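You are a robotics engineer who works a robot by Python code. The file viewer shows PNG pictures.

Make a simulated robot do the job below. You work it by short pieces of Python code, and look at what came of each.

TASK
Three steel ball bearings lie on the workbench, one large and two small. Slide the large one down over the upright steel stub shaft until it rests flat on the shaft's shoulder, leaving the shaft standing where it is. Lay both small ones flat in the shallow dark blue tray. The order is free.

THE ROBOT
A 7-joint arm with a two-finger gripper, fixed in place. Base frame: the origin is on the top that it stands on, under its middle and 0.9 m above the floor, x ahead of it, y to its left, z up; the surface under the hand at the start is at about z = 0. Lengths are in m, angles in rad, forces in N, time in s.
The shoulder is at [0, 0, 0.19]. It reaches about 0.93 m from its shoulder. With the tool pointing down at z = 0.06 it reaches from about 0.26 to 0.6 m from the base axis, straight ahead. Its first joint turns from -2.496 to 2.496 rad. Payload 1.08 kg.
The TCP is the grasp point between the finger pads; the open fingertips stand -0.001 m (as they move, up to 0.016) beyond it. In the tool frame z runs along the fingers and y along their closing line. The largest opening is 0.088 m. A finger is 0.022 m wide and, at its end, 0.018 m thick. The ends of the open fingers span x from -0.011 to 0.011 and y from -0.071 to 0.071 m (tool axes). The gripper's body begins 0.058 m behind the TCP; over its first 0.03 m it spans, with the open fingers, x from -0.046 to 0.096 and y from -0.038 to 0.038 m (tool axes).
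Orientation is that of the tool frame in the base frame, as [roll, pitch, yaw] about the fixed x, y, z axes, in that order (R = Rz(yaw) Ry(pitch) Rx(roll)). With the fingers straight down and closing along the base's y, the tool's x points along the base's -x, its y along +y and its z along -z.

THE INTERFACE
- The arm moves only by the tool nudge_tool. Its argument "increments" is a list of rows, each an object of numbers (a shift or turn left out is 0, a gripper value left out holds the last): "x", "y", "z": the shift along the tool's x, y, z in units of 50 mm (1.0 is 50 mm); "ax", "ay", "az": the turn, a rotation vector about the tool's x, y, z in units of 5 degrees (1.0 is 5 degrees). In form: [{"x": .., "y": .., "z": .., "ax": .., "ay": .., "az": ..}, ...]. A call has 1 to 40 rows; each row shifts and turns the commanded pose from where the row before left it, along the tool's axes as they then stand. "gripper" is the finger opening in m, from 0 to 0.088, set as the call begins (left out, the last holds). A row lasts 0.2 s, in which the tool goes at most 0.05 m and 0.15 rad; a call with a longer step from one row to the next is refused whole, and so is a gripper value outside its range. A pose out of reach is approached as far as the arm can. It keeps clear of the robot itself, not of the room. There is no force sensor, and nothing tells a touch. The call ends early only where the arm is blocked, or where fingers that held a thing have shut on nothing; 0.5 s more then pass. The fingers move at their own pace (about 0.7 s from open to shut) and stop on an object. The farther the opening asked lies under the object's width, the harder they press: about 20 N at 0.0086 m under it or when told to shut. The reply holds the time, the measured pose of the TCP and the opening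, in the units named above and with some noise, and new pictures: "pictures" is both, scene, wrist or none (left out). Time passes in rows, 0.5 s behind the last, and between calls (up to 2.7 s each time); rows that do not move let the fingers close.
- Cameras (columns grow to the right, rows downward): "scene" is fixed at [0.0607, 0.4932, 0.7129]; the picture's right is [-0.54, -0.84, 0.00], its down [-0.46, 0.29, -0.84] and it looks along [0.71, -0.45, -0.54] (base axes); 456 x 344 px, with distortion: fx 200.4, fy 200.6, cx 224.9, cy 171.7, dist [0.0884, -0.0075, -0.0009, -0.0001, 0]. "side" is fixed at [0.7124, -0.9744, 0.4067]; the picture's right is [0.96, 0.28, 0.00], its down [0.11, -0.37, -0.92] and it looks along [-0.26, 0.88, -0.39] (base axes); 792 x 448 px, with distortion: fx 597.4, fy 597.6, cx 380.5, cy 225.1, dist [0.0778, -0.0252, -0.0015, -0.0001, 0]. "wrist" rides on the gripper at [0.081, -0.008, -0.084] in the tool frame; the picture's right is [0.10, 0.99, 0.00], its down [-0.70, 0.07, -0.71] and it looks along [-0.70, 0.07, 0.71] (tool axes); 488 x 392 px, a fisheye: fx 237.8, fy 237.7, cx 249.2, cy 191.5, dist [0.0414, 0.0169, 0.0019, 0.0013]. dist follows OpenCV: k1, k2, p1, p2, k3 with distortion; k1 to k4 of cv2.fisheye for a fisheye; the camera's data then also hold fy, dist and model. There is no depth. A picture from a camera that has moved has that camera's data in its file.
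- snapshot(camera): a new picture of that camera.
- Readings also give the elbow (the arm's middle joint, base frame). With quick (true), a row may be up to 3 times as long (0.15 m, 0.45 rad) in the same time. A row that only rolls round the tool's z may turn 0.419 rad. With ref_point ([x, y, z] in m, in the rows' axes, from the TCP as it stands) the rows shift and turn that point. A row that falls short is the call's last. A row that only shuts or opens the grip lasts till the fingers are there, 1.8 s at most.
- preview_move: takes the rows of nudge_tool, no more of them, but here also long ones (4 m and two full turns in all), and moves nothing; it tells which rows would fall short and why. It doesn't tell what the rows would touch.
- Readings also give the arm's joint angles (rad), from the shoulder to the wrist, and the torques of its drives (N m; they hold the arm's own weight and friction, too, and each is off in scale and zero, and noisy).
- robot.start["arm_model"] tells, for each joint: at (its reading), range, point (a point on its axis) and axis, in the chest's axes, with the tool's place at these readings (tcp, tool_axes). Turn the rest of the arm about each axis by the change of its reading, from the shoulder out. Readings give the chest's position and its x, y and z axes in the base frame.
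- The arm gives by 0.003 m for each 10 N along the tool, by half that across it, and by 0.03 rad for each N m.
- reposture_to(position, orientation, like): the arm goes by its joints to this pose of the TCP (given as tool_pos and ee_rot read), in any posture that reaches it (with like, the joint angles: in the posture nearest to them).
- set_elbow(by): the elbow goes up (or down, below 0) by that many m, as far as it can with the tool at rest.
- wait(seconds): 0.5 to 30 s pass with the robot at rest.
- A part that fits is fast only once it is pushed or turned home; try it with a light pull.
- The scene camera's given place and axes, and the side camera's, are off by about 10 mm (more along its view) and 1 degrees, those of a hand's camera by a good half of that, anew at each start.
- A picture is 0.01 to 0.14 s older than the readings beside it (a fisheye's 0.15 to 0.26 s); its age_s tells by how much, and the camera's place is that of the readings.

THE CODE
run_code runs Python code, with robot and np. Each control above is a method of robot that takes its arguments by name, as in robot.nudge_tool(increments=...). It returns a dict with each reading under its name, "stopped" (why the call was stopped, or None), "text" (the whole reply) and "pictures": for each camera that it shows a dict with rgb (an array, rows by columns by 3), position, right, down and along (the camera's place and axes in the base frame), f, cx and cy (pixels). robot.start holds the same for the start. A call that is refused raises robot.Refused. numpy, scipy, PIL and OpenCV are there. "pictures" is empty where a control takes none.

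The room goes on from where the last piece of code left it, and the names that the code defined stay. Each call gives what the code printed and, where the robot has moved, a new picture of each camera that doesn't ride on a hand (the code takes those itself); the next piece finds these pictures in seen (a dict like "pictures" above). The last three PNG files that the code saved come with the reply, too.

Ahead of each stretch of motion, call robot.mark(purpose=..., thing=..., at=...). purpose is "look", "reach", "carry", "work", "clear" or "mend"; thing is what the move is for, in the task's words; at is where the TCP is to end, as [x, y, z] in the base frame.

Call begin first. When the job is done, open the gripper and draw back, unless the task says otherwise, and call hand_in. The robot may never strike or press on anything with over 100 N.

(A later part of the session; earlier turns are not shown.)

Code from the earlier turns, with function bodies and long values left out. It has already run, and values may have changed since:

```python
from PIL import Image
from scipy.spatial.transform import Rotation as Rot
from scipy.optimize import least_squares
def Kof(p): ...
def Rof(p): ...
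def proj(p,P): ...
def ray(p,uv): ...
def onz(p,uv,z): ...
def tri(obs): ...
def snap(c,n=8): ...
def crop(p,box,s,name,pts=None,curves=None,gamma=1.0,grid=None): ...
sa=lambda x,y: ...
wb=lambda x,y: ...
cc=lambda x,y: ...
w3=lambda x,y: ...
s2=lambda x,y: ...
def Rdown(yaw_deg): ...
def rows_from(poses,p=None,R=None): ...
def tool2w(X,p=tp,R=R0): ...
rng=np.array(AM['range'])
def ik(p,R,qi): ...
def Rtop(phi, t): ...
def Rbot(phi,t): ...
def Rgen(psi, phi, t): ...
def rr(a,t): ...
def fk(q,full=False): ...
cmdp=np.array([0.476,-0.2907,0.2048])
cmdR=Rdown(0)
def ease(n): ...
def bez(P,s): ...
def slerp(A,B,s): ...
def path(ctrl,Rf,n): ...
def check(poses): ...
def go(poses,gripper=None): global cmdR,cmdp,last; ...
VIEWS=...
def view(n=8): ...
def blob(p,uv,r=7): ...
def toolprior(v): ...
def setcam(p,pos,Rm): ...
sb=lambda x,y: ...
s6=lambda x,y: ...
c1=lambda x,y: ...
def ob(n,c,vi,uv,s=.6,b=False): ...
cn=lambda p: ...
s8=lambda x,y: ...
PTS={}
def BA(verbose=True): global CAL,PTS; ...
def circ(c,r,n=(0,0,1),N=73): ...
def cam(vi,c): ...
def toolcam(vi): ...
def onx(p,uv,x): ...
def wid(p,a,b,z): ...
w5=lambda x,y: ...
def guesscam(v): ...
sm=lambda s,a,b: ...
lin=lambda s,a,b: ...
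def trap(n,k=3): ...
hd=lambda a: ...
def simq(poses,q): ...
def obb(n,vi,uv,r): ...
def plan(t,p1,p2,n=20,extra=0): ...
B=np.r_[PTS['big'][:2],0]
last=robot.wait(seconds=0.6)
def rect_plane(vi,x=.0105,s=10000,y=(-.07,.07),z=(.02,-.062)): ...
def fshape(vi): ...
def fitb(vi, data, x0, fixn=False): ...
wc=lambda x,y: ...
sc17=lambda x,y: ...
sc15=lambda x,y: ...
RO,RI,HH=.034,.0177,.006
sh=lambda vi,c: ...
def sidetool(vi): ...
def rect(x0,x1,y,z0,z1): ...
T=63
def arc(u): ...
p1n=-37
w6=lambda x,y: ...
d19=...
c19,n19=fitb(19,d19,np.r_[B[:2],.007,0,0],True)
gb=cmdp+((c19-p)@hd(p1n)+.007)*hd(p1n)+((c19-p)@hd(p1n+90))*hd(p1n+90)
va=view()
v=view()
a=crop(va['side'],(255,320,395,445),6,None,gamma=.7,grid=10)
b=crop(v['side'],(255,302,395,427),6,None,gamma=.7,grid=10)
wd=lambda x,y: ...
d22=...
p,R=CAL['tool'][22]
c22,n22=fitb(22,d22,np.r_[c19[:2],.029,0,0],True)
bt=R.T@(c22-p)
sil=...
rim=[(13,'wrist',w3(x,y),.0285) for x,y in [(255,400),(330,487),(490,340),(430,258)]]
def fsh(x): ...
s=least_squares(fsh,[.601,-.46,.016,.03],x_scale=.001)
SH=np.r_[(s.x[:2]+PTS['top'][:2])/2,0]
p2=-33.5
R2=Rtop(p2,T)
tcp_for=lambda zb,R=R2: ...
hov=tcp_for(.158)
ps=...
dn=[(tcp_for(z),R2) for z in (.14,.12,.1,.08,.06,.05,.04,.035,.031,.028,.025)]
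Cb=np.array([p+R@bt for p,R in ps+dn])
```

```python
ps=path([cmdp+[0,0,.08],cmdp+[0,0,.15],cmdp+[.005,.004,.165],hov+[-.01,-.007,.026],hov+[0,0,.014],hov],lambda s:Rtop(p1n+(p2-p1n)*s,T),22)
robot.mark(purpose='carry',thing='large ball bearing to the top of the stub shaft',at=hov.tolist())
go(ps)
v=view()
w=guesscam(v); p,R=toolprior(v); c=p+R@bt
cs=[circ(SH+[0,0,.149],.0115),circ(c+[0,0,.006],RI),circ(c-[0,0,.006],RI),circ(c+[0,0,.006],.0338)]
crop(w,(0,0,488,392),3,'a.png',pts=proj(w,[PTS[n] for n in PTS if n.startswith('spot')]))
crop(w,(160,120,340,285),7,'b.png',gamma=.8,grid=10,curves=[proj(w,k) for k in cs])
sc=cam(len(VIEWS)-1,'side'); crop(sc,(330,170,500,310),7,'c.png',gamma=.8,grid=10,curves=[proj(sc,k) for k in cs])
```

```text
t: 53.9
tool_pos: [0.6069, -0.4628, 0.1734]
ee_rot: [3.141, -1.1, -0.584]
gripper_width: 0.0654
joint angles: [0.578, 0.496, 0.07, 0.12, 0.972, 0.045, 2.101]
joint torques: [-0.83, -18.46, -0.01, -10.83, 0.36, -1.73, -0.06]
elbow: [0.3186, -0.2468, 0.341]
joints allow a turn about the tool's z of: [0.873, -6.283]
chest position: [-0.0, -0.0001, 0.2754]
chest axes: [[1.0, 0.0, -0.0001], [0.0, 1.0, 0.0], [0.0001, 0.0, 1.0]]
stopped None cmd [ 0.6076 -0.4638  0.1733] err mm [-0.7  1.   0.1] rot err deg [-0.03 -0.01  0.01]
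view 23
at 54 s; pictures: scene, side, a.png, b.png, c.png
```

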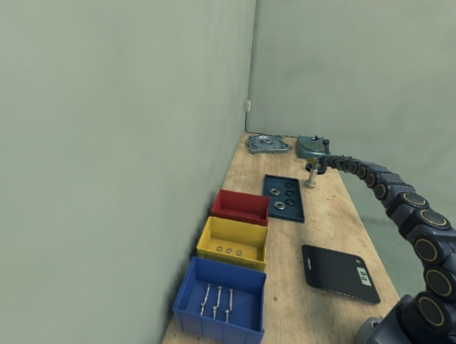

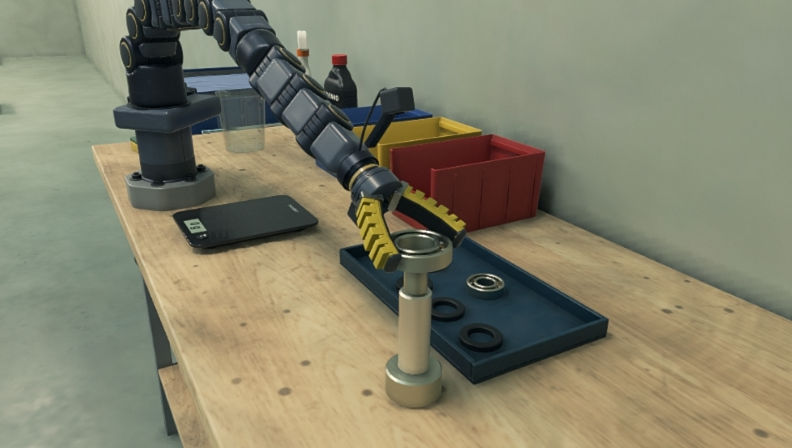

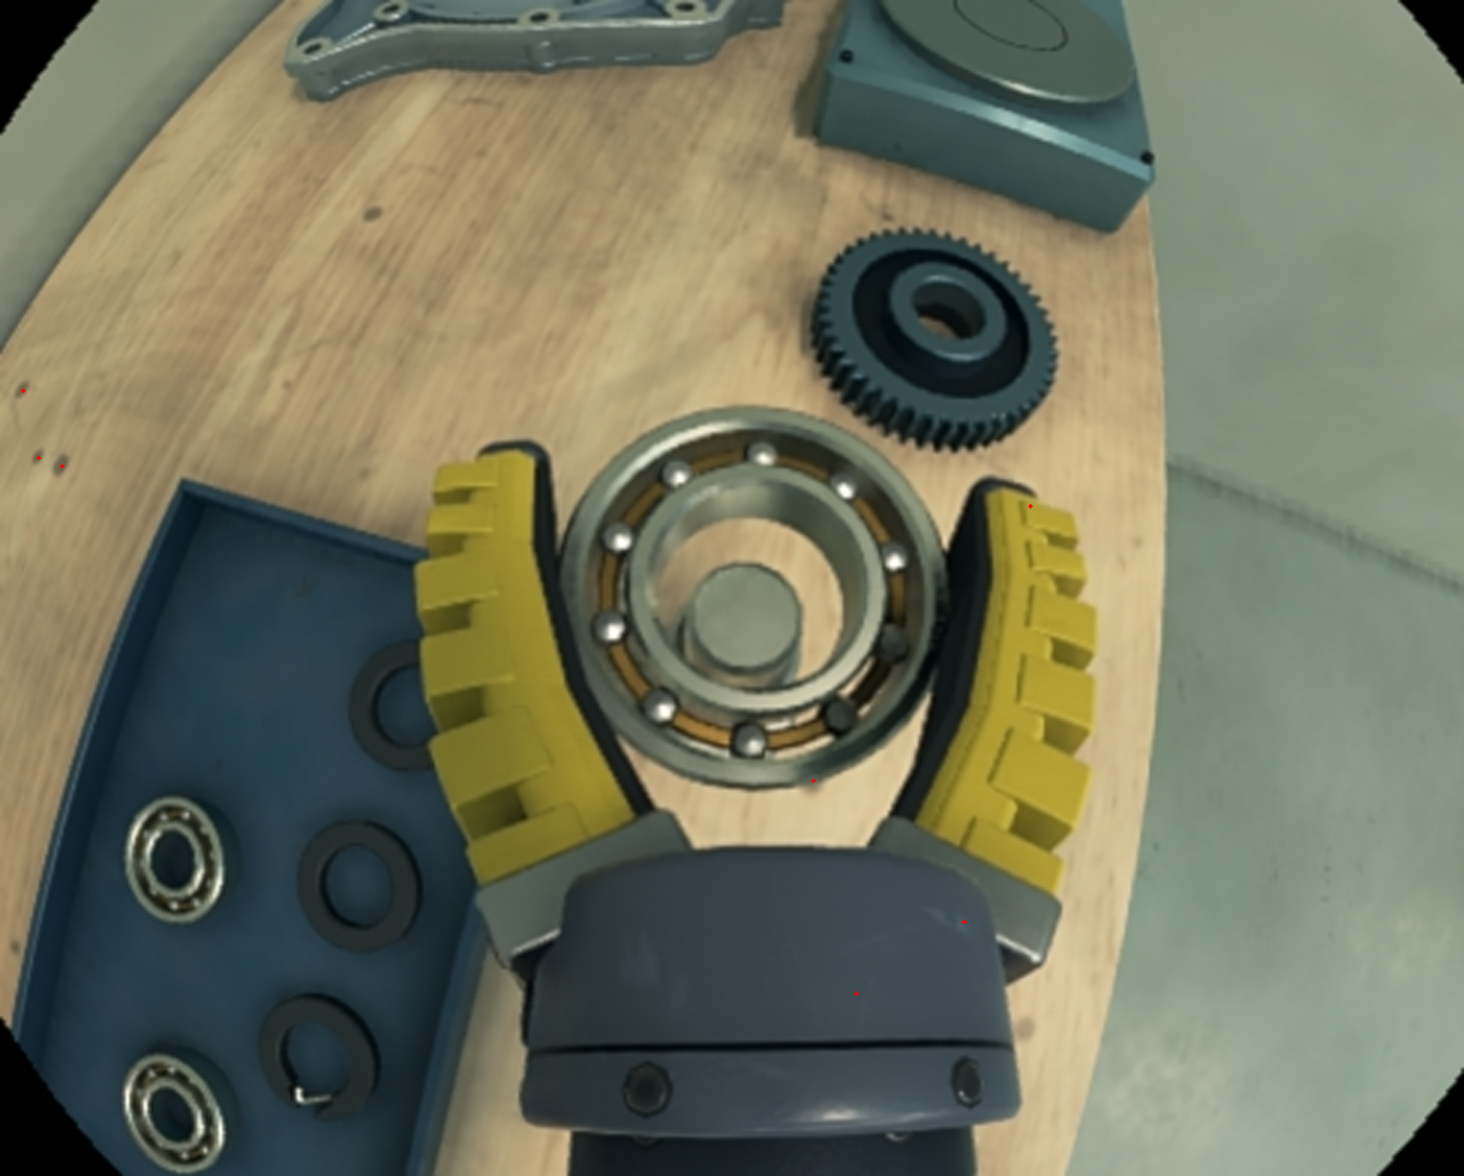

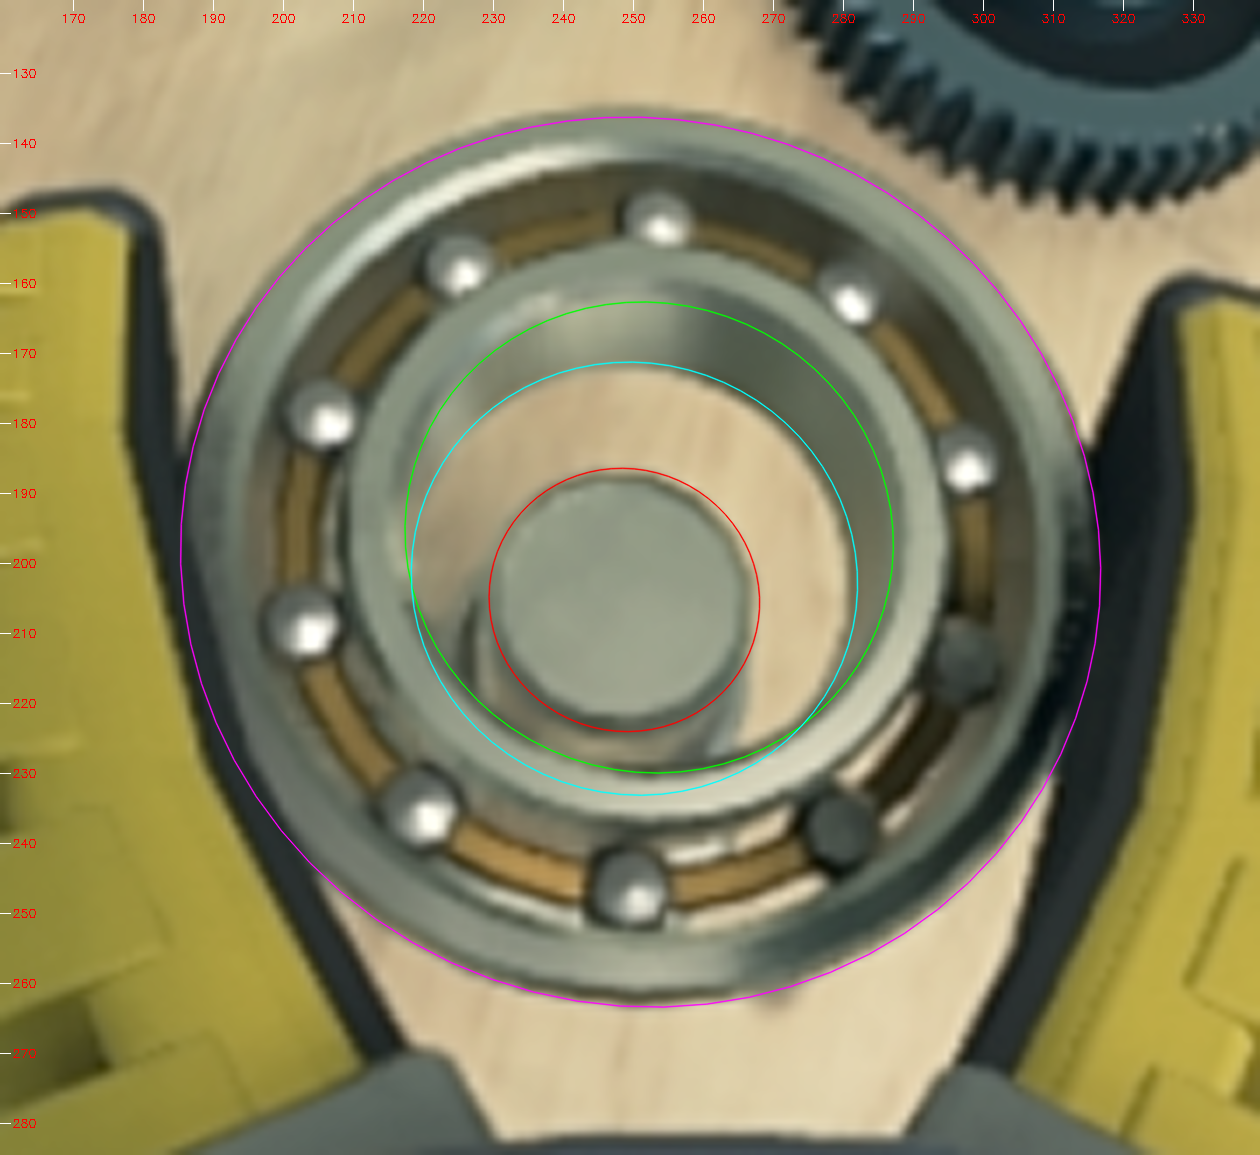

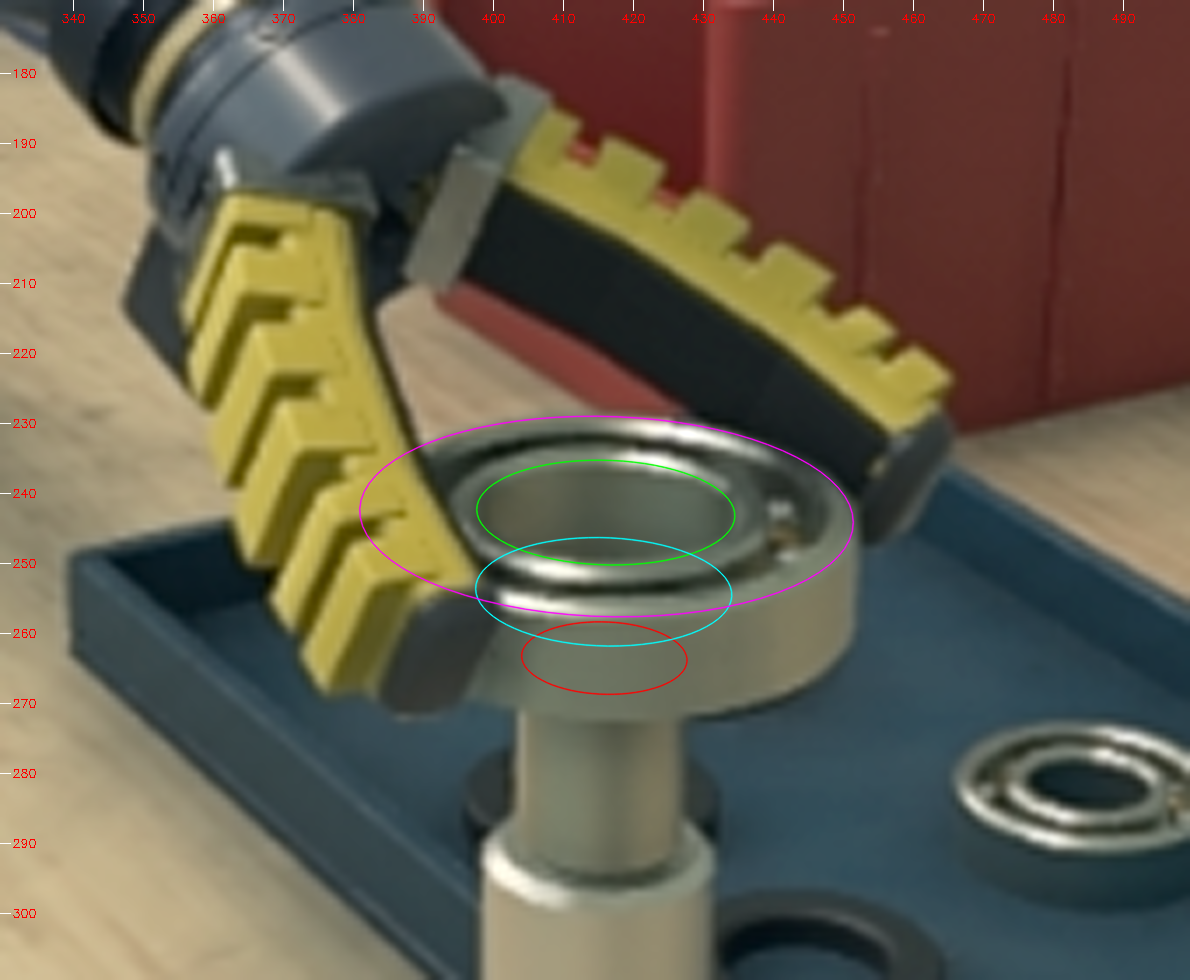

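```python
w7=lambda x,y:(160+(x+.5)/7-.5,120+(y+.5)/7-.5)
ob('spotG','wrist',23,w3(62,464),b=True); ob('spotH','wrist',23,w3(38,457),b=True); ob('spotI','wrist',23,w3(22,389),b=True)
ob('top','wrist',23,w7(621,597),.4)
BA(False)
w=cam(23,'wrist'); p,R=CAL['tool'][23]
def cfit(P):
    s=least_squares(lambda x:(np.linalg.norm(P[:,:2]-x[:2],axis=1)-x[2])*1e3,np.r_[P[:,:2].mean(0),.02],x_scale=.001); return s.x
zc=(p+R@bt)[2]
top=cfit(onz(w,[w7(621,476),w7(497,597),w7(746,597),w7(621,718)],.1495))
bo=cfit(onz(w,[w7(635,106),w7(182,550),w7(1095,575),w7(650,1003)],zc+.0062))
bi=cfit(onz(w,[w7(645,243),w7(350,535),w7(948,540),w7(655,820)],zc+.0068))
print(top,bo,bi,p+R@bt,SH,'tool-cmd',p-cmdp)
cb=(bo[:2]+bi[:2])/2; off=np.r_[top[:2]-cb,0]; print('shaft - bearing: fwd,left',off@hd(p2),off@hd(p2+90))
bt=R.T@(np.r_[cb,zc]-p)
tg=cmdp+off; tg[2]=cmdp[2]-(zc-.007-.125)
print(tg)
assert np.linalg.norm(off)<.003
robot.mark(purpose='work',thing='large ball bearing down the stub shaft',at=[tg[0],tg[1],.046])
ps=path([tg+[0,0,.018],tg],None,6); check(ps)
go(ps)
v=view()
w=guesscam(v); p,R=toolprior(v); c=p+R@bt; SH=np.r_[top[:2],0]
print('pred off',(SH-c)@hd(p2),(SH-c)@hd(p2+90))
cs=[circ(SH+[0,0,.1495],top[2]),circ(c+[0,0,.0068],bi[2]),circ(SH+[0,0,.118],.0163),circ(c+[0,0,.0062],bo[2])]
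crop(w,(160,120,340,285),7,'b.png',gamma=.8,grid=10,curves=[proj(w,k) for k in cs])
sc=cam(len(VIEWS)-1,'side'); crop(sc,(330,195,500,335),7,'c.png',gamma=.8,grid=10,curves=[proj(sc,k) for k in cs])
```

```text
cost 30.6 n 147
side [ 1.7 -0.2 -1.3] [ 0.55  0.05 -0.19] sd [1.3 1.2 1.5] [0.09 0.06 0.1 ]
scene [ 0.5 -8.3  3.2] [-0.7   0.65  0.2 ] sd [4.4 4.8 6.3] [0.3  0.32 0.14]
mount [-0.6 -2.  -4.1] [-0.18 -0.38  0.35] sd [0.4 0.4 0.4] [0.06 0.09 0.09]
big residuals [] [[0.3, 1.0], [0.1, -0.7], [-0.6, 0.6], [0.9, -0.0], [-0.1, -0.5], [-0.6, 0.1], [0.4, -0.1]] {'ring': array([-0.    ,  0.    , -0.0934]), 'tip67': array([0.   , 0.042, 0.008])}
[ 0.60112409 -0.45986227  0.01053535] [ 0.60117338 -0.46005251  0.03381945] [ 0.60105158 -0.46022757  0.02165062] [ 0.60048439 -0.45990192  0.1650873 ] [ 0.60095191 -0.46005166  0.        ] tool-cmd [-4.68023632e-04  1.48210153e-04  8.70064972e-05]
shaft - bearing: fwd,left -0.0001436245803738845 0.00023803258727443595
[ 0.60756823 -0.46356002  0.14018907]
max step 0.0085 max turn 0.0 every row is in reach
t: 55.6
tool_pos: [0.6067, -0.4653, 0.1395]
ee_rot: [3.139, -1.1, -0.585]
gripper_width: 0.0654
joint angles: [0.723, 0.525, -0.031, 0.106, 0.995, 0.024, 2.114]
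joint torques: [-0.77, -18.06, 0.08, -10.69, 0.16, -1.55, -0.1]
elbow: [0.3159, -0.2594, 0.3147]
joints allow a turn about the tool's z of: [1.047, -6.283]
chest position: [-0.0, -0.0001, 0.2754]
chest axes: [[1.0, 0.0, 0.0], [0.0, 1.0, 0.0], [0.0, 0.0, 1.0]]
stopped None cmd [ 0.6076 -0.4636  0.1402] err mm [-0.9 -1.7 -0.7] rot err deg [-0.07  0.02 -0.15]
view 24
pred off -0.0006486954963523092 0.001112432369709622
at 56 s; pictures: scene, side, b.png, c.png
```

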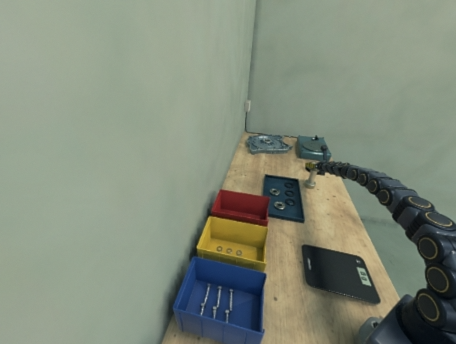

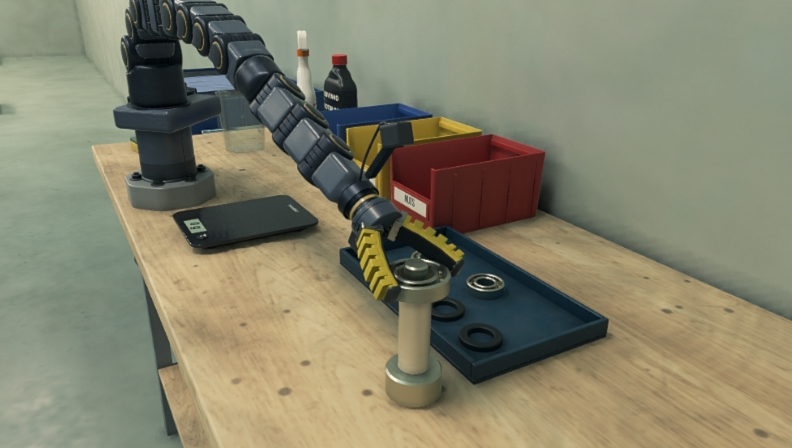

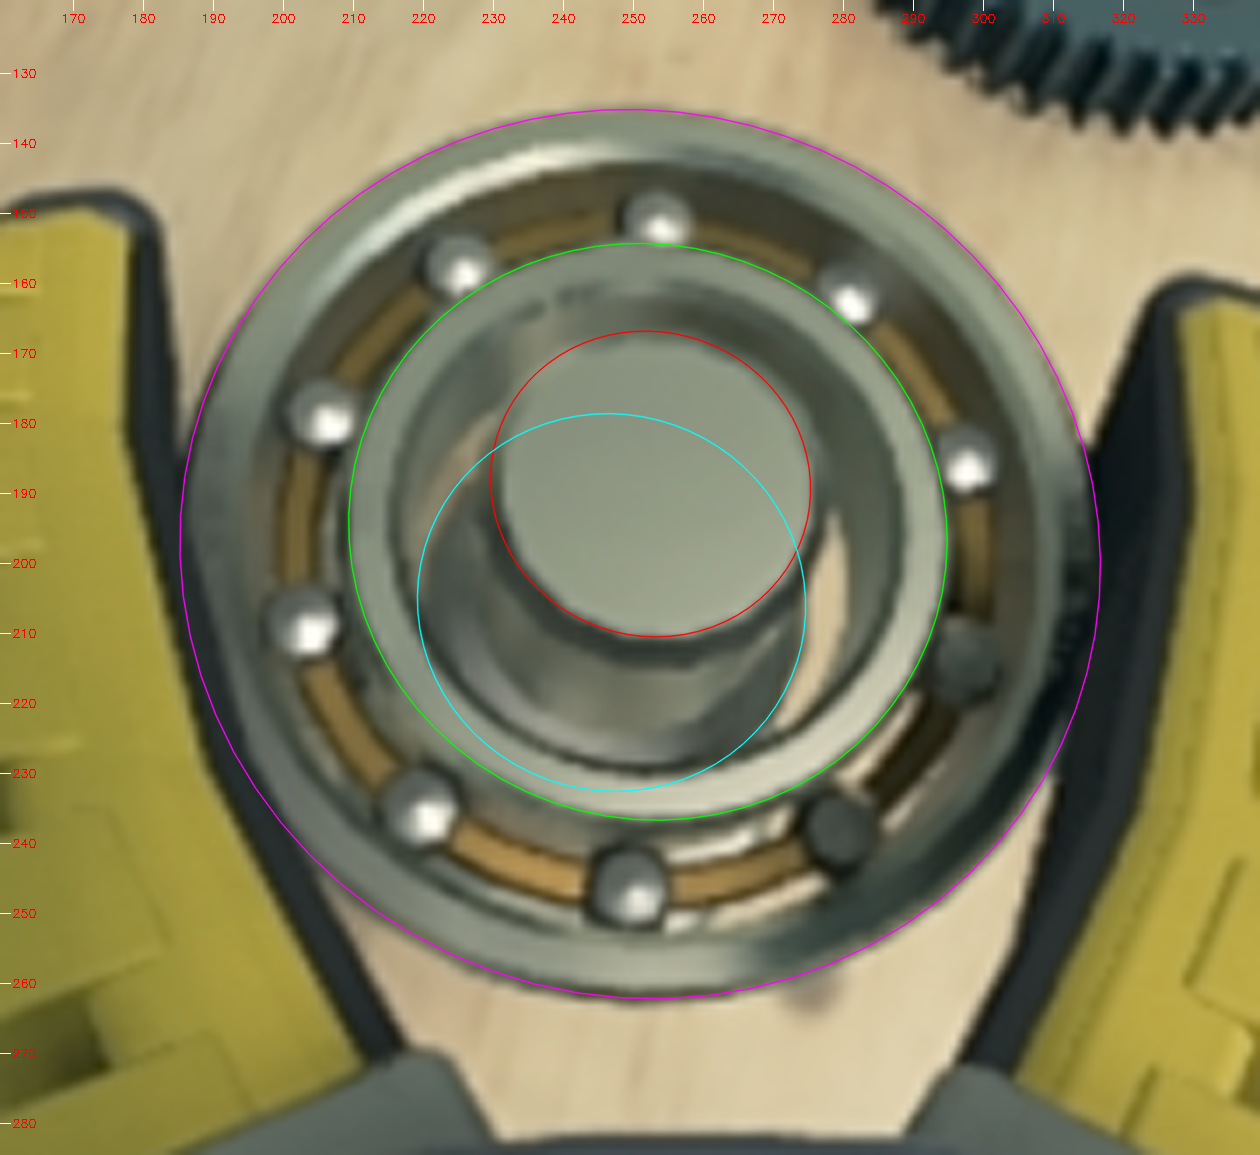

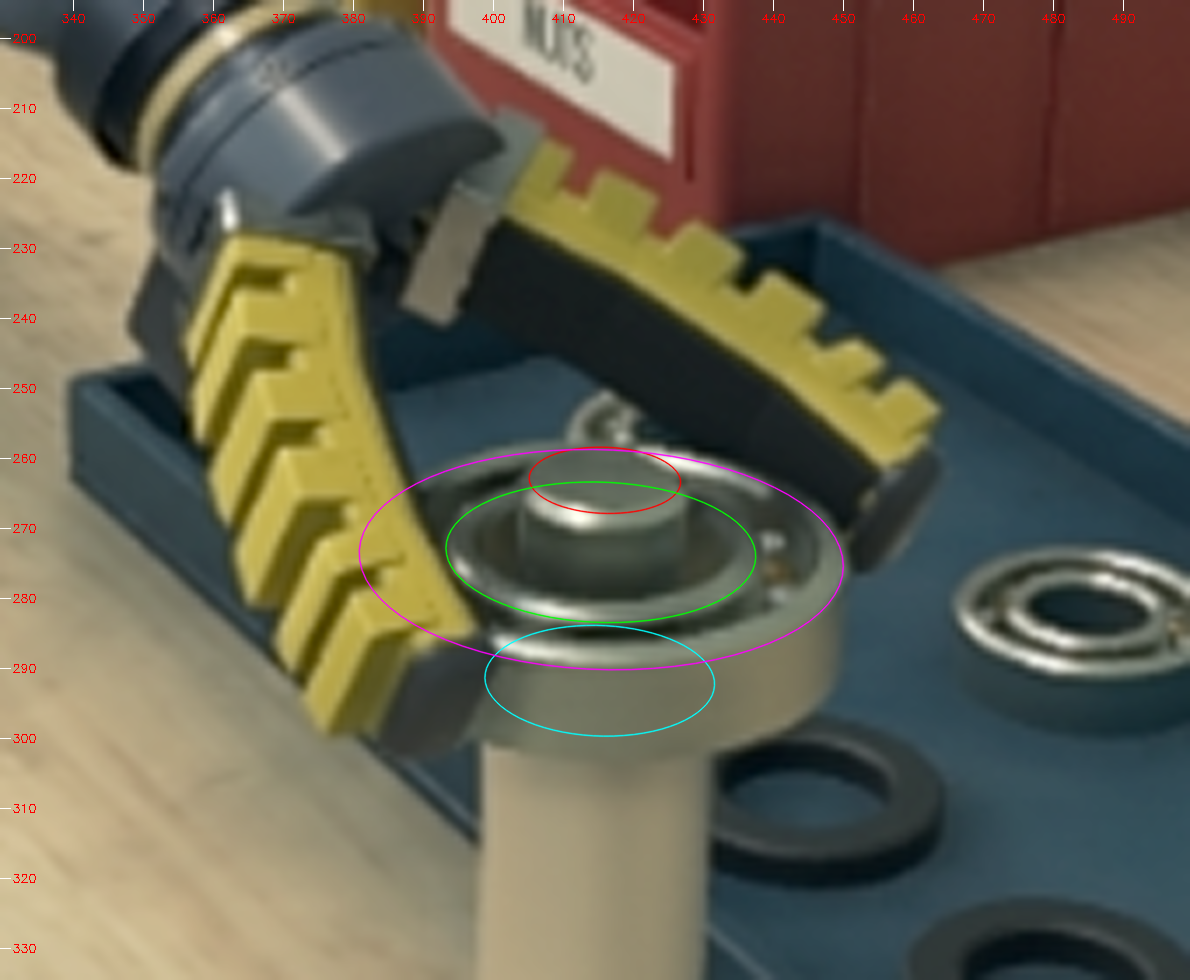

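```python
tg=cmdp-.0008*hd(p2)+.0005*hd(p2+90); tg[2]=.114
ps=path([np.r_[tg[:2],cmdp[2]-.002],np.r_[tg[:2],cmdp[2]-.008],np.r_[tg[:2],cmdp[2]-.016],tg],None,7); check(ps)
go(ps)
def look():
    v=view()
    w=guesscam(v); p,R=toolprior(v); c=p+R@bt
    print('pred off',(SH-c)@hd(p2),(SH-c)@hd(p2+90),'bottom',c[2]-.007)
    cs=[circ(SH+[0,0,.1495],top[2]),circ(c+[0,0,.0068],bi[2]),circ(SH+[0,0,.118],.0163),circ(c+[0,0,.0062],bo[2])]
    crop(w,(150,40,380,290),5,'b.png',gamma=.8,grid=10,curves=[proj(w,k) for k in cs])
    sc=cam(len(VIEWS)-1,'side'); crop(sc,(320,215,500,425),6,'c.png',gamma=.8,grid=10,curves=[proj(sc,k) for k in cs+[circ(SH,.0297)]])
    return v
v=look()
```

```text
max step 0.0066 max turn 0.0 every row is in reach
t: 57.4
tool_pos: [0.6048, -0.4629, 0.1141]
ee_rot: [3.139, -1.1, -0.585]
gripper_width: 0.0662
joint angles: [0.784, 0.552, -0.075, 0.093, 1.011, 0.016, 2.098]
joint torques: [-2.27, -16.48, -1.57, -9.8, 0.22, -0.03, -0.04]
elbow: [0.3189, -0.2591, 0.2926]
joints allow a turn about the tool's z of: [1.396, -6.283]
chest position: [-0.0, -0.0001, 0.2754]
chest axes: [[1.0, 0.0, 0.0], [0.0, 1.0, 0.0], [0.0, 0.0, 1.0]]
stopped None cmd [ 0.6072 -0.4627  0.114 ] err mm [-2.4 -0.2  0.1] rot err deg [-0.07  0.02 -0.15]
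view 25
pred off 0.0015870687984184447 -2.5523989375412495e-05 bottom 0.09898736049055235
at 57 s; pictures: scene, side, b.png, c.png
```

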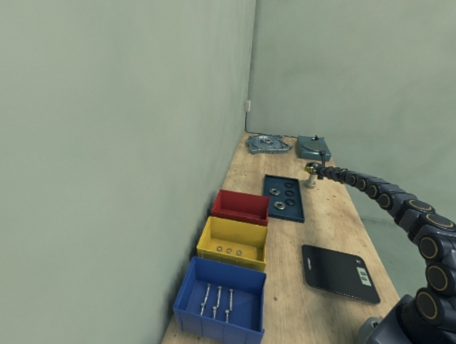

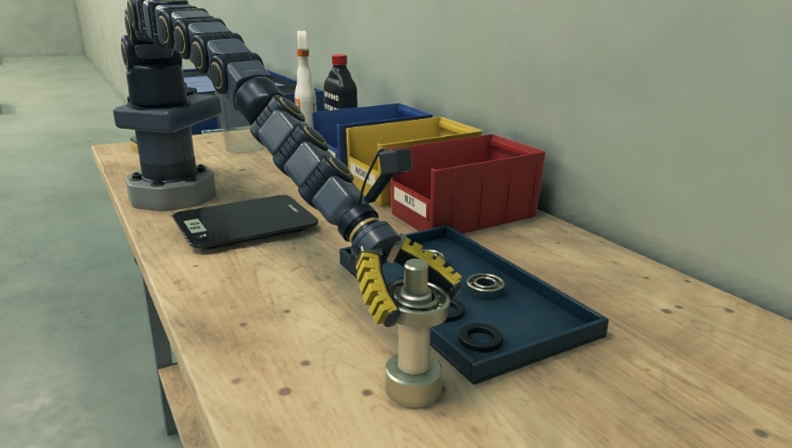

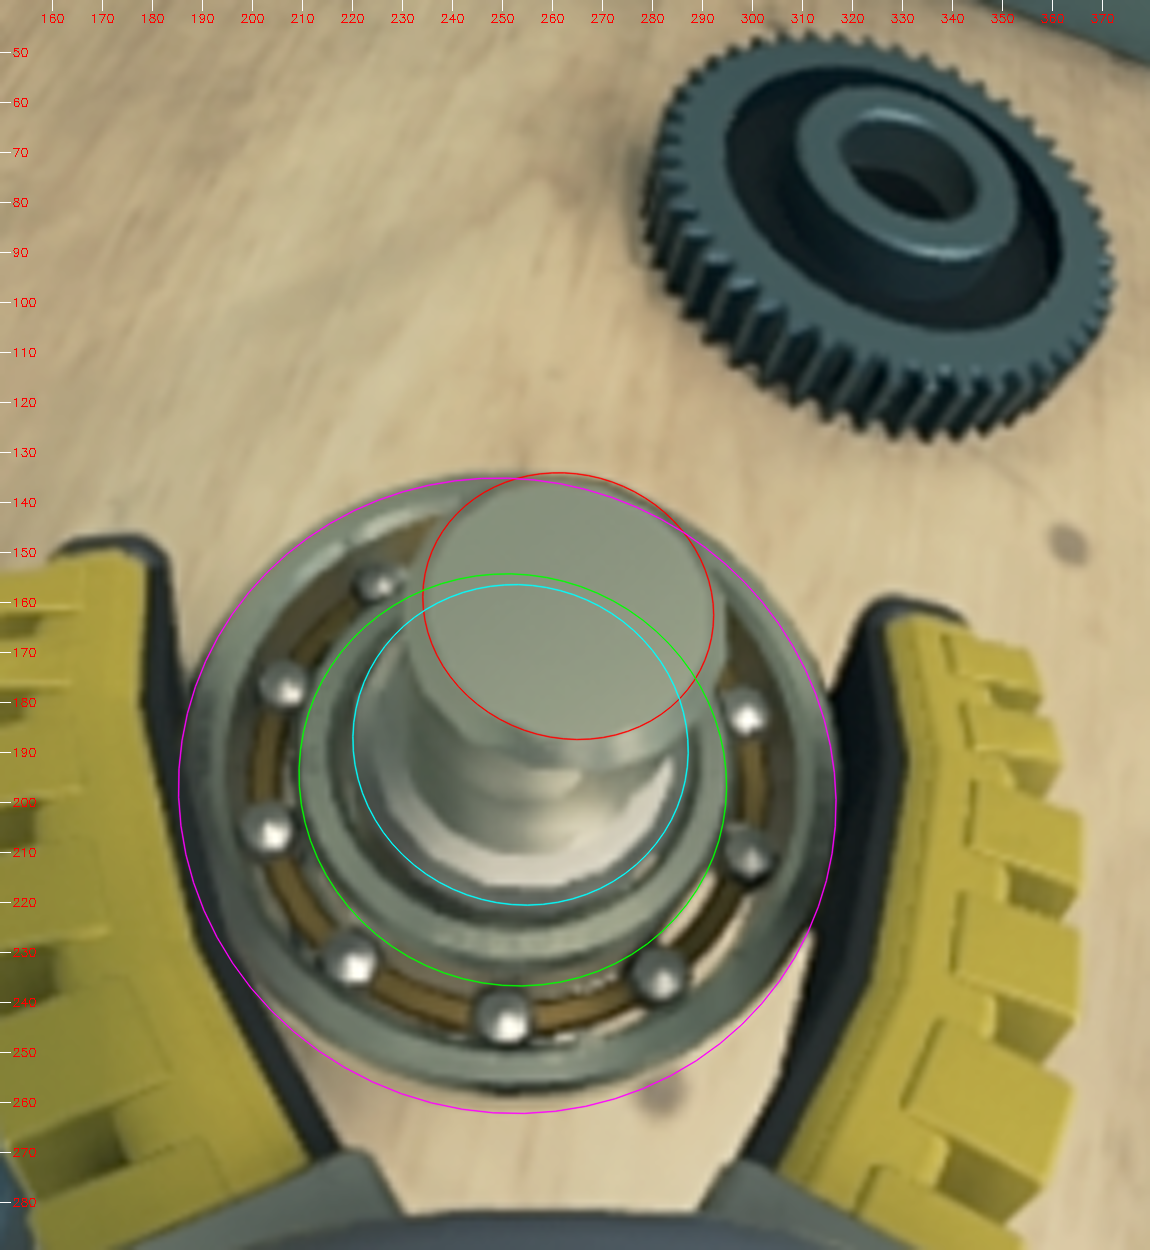

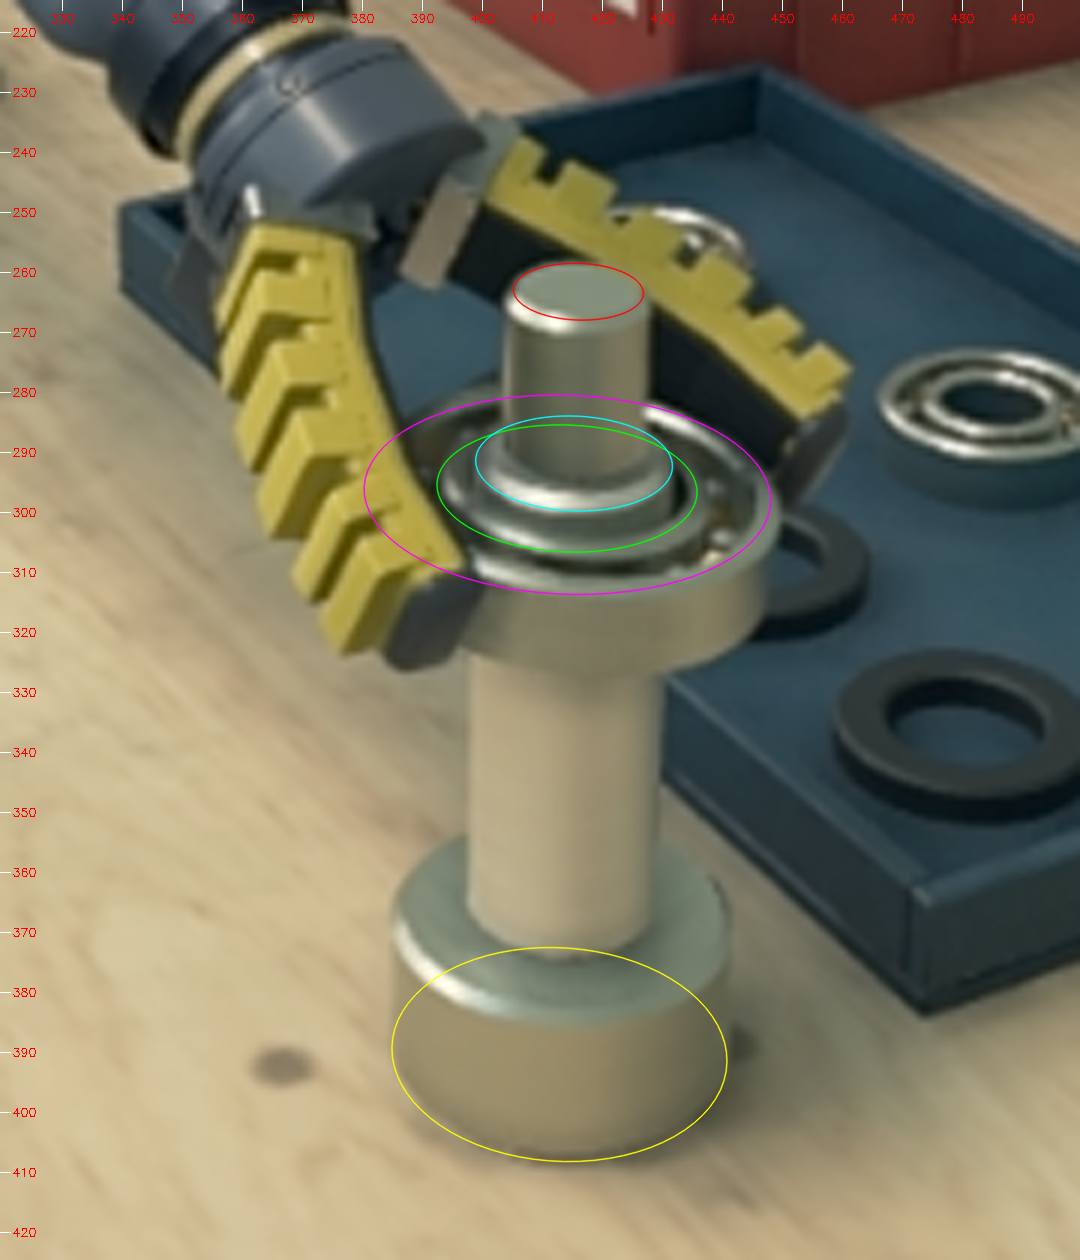

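```python
def jac(q):
    J=np.zeros((6,7)); p0,R0_=fk(q); c0=p0+R0_@bt
    for i in range(7):
        d=np.zeros(7); d[i]=1e-5; p,R=fk(q+d); J[:3,i]=(p+R@bt-c0)/1e-5; J[3:,i]=Rot.from_matrix(R@R0_.T).as_rotvec()/1e-5
    return J
def wrench(r,base):
    J=jac(np.array(r['joint angles'])); d=-(np.array(r['joint torques'])-base)
    sg=np.array([.2,.4,.3,.4,.08,.15,.04]); A=np.vstack([J.T/sg[:,None],np.diag([.05]*3+[1/.08]*3)])
    x=np.linalg.lstsq(A,np.r_[d/sg,np.zeros(6)],rcond=None)[0]; Bm=np.array([hd(p2),hd(p2+90),[0,0,1]])
    print('force on hand fwd,left,up',(Bm@x[:3]).round(1),'moment',(Bm@x[3:]).round(3),'res',(J.T@x-d).round(2))
base=np.array([-0.8,-17.8,0.05,-10.7,0.25,-1.6,-0.08])
wrench(last,base)
w5b=lambda x,y:(150+(x+.5)/5-.5,40+(y+.5)/5-.5)
obb('spotM',25,w5b(1068,545),9); ob('top','wrist',24,w7(657,489),.5)
BA(False)
a=crop(VIEWS[24]['side'],(370,245,470,315),12,None,gamma=.8,grid=10); b=crop(VIEWS[25]['side'],(370,267,470,337),12,None,gamma=.8,grid=10)
Image.fromarray(np.vstack([a,b])).save('a.png')
a=crop(VIEWS[24]['wrist'],(170,125,330,275),5,None,gamma=.8,grid=10); b=crop(VIEWS[25]['wrist'],(170,125,330,275),5,None,gamma=.8,grid=10)
Image.fromarray(np.hstack([a,b])).save('b.png')
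d=np.abs(VIEWS[25]['side']['rgbf']-VIEWS[0]['side']['rgbf']); crop(dict(rgb=np.clip(d*4,0,255).astype(np.uint8)),(360,240,470,420),5,'c.png')
```

```text
force on hand fwd,left,up [ 0.6 -1.7  0.3] moment [-0.039 -0.032 -0.057] res [-0.17  0.07  0.53 -0.3  -0.06  0.16  0.01]
cost 31.2 n 151
side [ 1.5  0.  -1.5] [ 0.55  0.05 -0.2 ] sd [1.3 1.2 1.5] [0.09 0.06 0.1 ]
scene [ 0.5 -8.5  3.1] [-0.7   0.65  0.2 ] sd [4.4 4.8 6.2] [0.3  0.32 0.14]
mount [-0.6 -2.  -4. ] [-0.18 -0.38  0.35] sd [0.4 0.4 0.4] [0.06 0.09 0.08]
big residuals [] [[0.3, 1.0], [0.1, -0.8], [-0.6, 0.6], [0.9, -0.0], [-0.1, -0.5], [-0.6, 0.1], [0.4, -0.1]] {'ring': array([-0.    ,  0.    , -0.0933]), 'tip67': array([0.   , 0.042, 0.008])}
at 57 s; pictures: a.png, b.png, c.png
```

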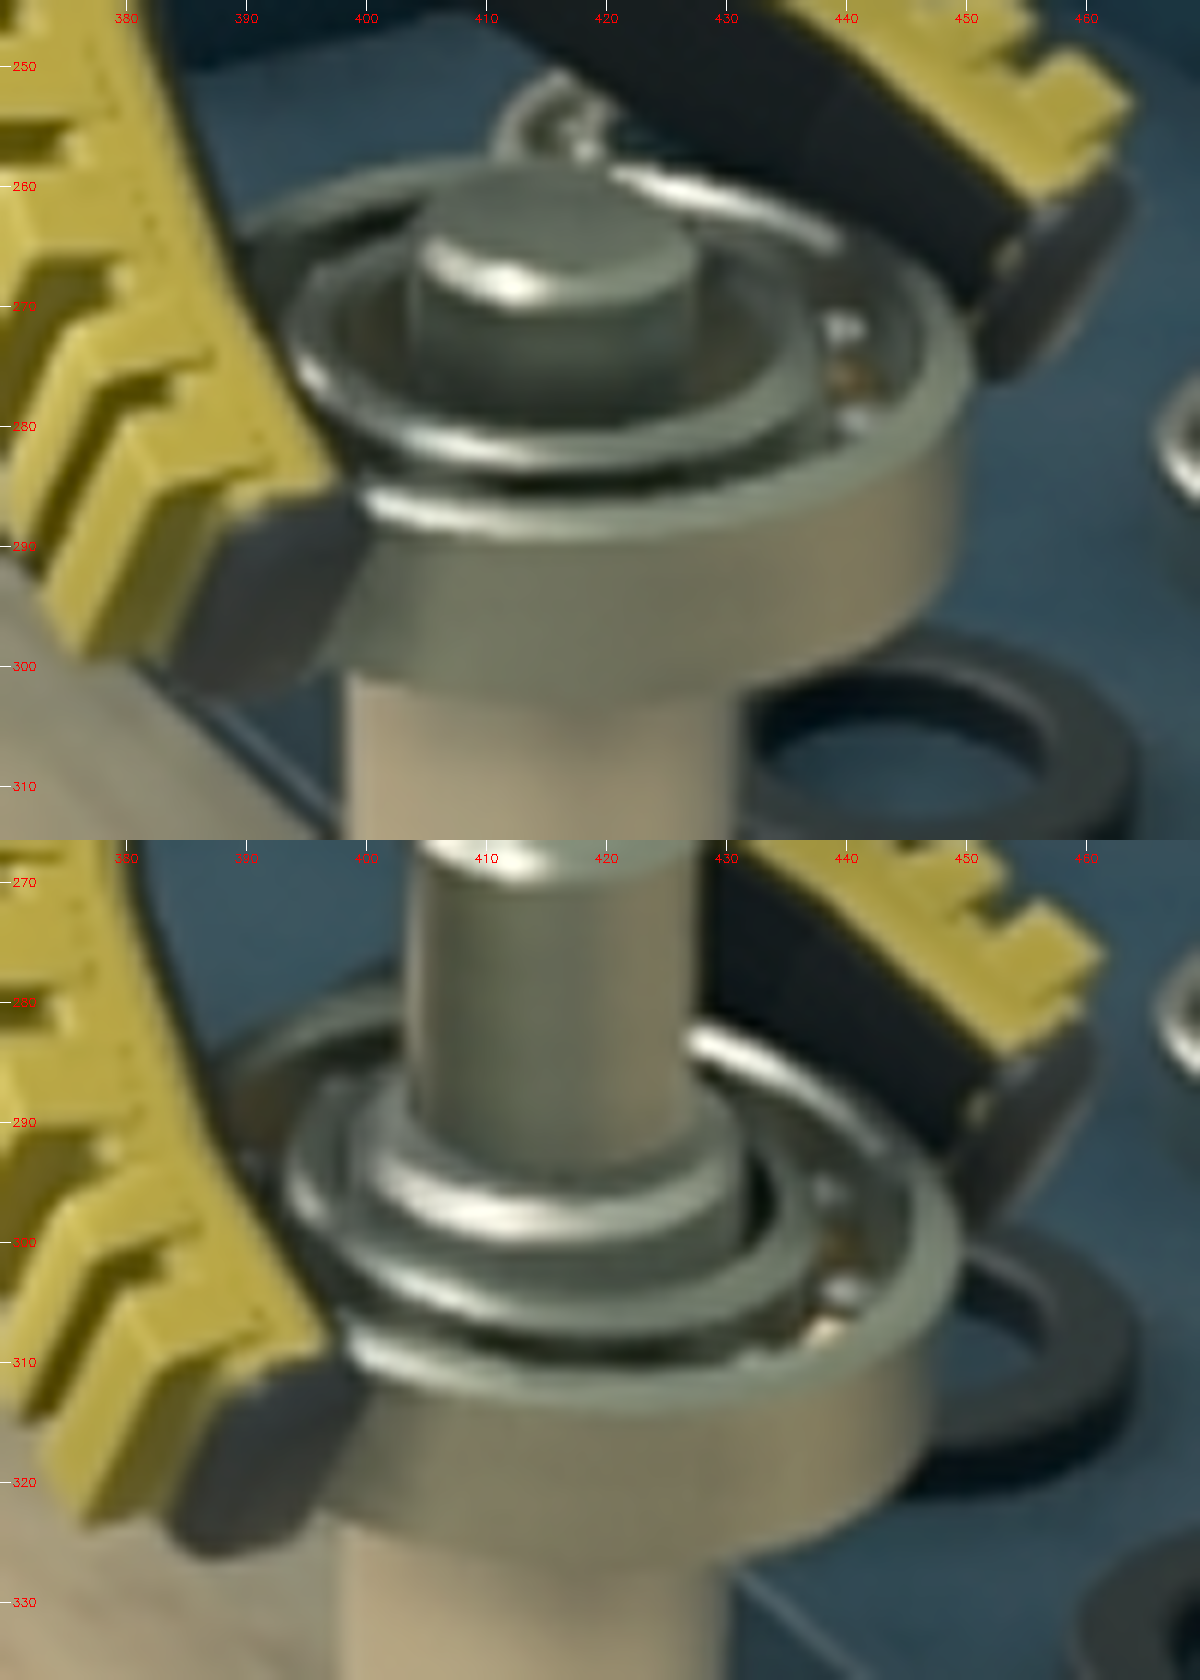

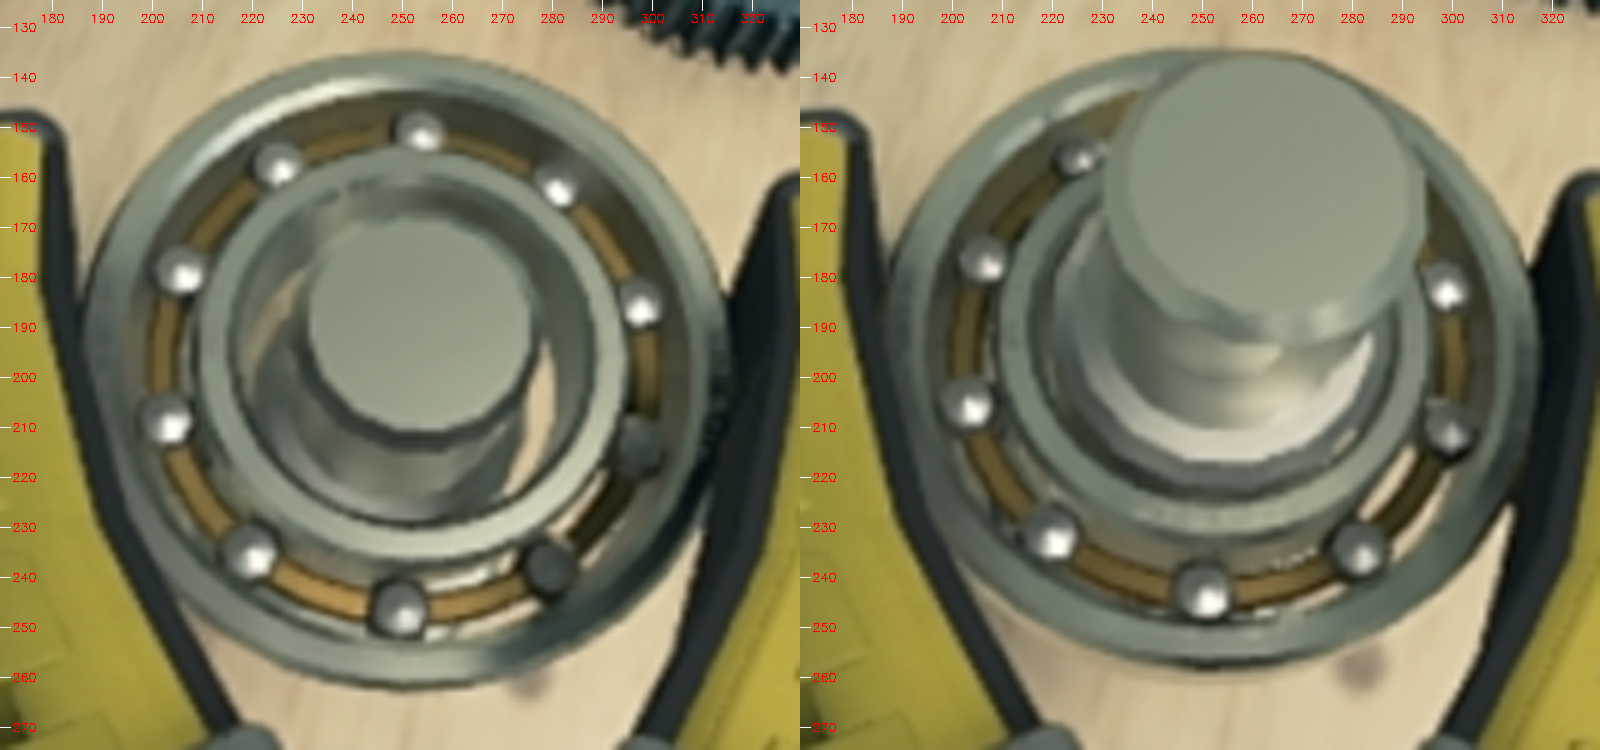

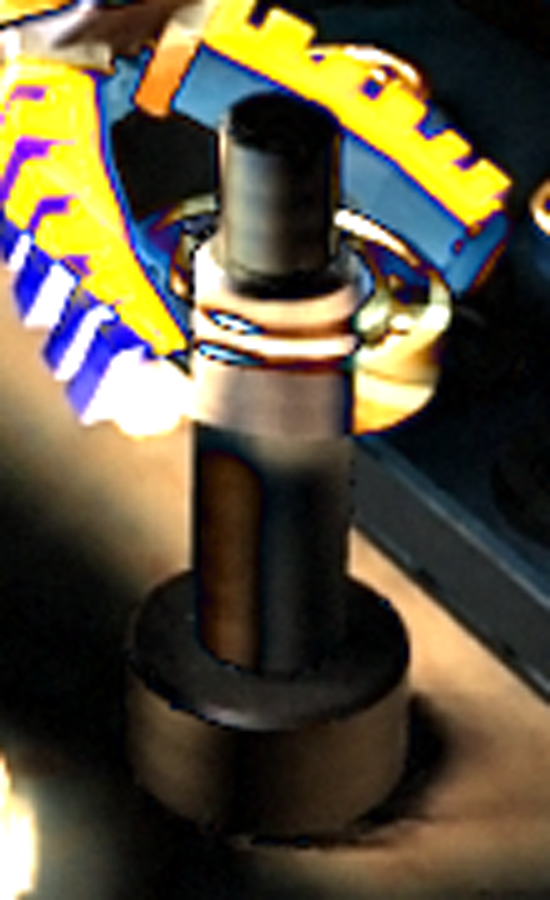

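```python
wA=lambda x,y:(170+(x%800+.5)/5-.5,125+(y+.5)/5-.5)
sA=lambda x,y:(370+(x+.5)/12-.5,245+(y+.5)/12-.5); sB=lambda x,y:(370+(x+.5)/12-.5,267+(y-840+.5)/12-.5)
RO=.0338; RM=.02165
def rep(vi,c,n):
    p,R=CAL['tool'][vi]
    print(vi,'centre-SH fwd,left',((c-SH)@hd(p2)*1e3).round(1),((c-SH)@hd(p2+90)*1e3).round(1),'z',c[2].round(4),'axis leans fwd,left deg',np.degrees(n@hd(p2)).round(1),np.degrees(n@hd(p2+90)).round(1),'in hand s,l,h',(np.array([hd(p2),hd(p2+90),[0,0,1]])@(c-p)*1e3).round(1),'tool-cmd',(np.array([hd(p2),hd(p2+90),[0,0,1]])@(p-VIEWS[vi]['cp'])*1e3).round(1))
d24=[('wrist',wA(x,y),RO,.0062) for x,y in [(403,51),(80,370),(733,385),(413,692)]]+[('wrist',wA(x,y),RM,.0068) for x,y in [(410,148),(199,358),(627,360),(418,561)]]+[('side',sA(x,y),RO,.0062) for x,y in [(300,195),(420,160),(800,205),(974,355),(880,478),(740,527),(580,541),(400,520)]]+[('side',sA(x,y),RO,-.0062) for x,y in [(580,708),(750,690),(880,635),(350,672)]]
c24,n24=fitb(24,d24,np.r_[SH[:2],.132,0,0]); rep(24,c24,n24)
d25=[('wrist',wA(x,y),RO,.0062) for x,y in [(1190,48),(882,355),(1537,365),(1213,672)]]+[('wrist',wA(x,y),RM,.0068) for x,y in [(1000,345),(1428,345),(1220,537)]]+[('side',sB(x,y),RO,.0062) for x,y in [(260,1040),(380,1008),(800,1065),(962,1240),(870,1360),(740,1403),(580,1412),(400,1378)]]+[('side',sB(x,y),RO,-.0062) for x,y in [(580,1570),(740,1555),(860,1505),(350,1520)]]
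c25,n25=fitb(25,d25,np.r_[SH[:2],.106,0,0]); rep(25,c25,n25)
def bc(c,n): return [circ(c+.0062*n,RO,n),circ(c+.0068*n,RM,n),circ(c-.0062*n,RO,n)]
a=crop(VIEWS[24]['side'],(370,245,470,315),10,None,gamma=.8,curves=[proj(cam(24,'side'),k) for k in bc(c24,n24)]); b=crop(VIEWS[25]['side'],(370,267,470,337),10,None,gamma=.8,curves=[proj(cam(25,'side'),k) for k in bc(c25,n25)])
Image.fromarray(np.vstack([a,b])).save('a.png')
print(onz(cam(25,'wrist'),[wA(1268,186)],.1495)-SH)
```

```text
res [ 0.4 -0.2 -0.3  0.6 -0.   0.   0.   0.3 -0.4  0.9 -0.2  0.3 -1.2 -1.7
 -1.9 -1.9  2.3  2.2  1.2  1.8  0.  -0. ]
24 centre-SH fwd,left 0.9 -0.8 z 0.1327 axis leans fwd,left deg 1.3 -0.7 in hand s,l,h [-6.9 -0.3 -8. ] tool-cmd [ 0.4 -1.   0.5]
res [-0.1 -0.2 -0.1  0.6 -0.   0.1 -0.   0.2 -0.   0.3  0.2 -0.9 -1.2 -1.3
 -1.7  2.1  1.7  0.7  1.2  0.  -0. ]
25 centre-SH fwd,left 0.1 -0.0 z 0.1063 axis leans fwd,left deg 3.6 1.9 in hand s,l,h [-5.4 -0.4 -8.1] tool-cmd [-1.1 -0.6  0.3]
[[-0.00055183  0.00056197  0.1495    ]]
at 57 s; pictures: a.png
```

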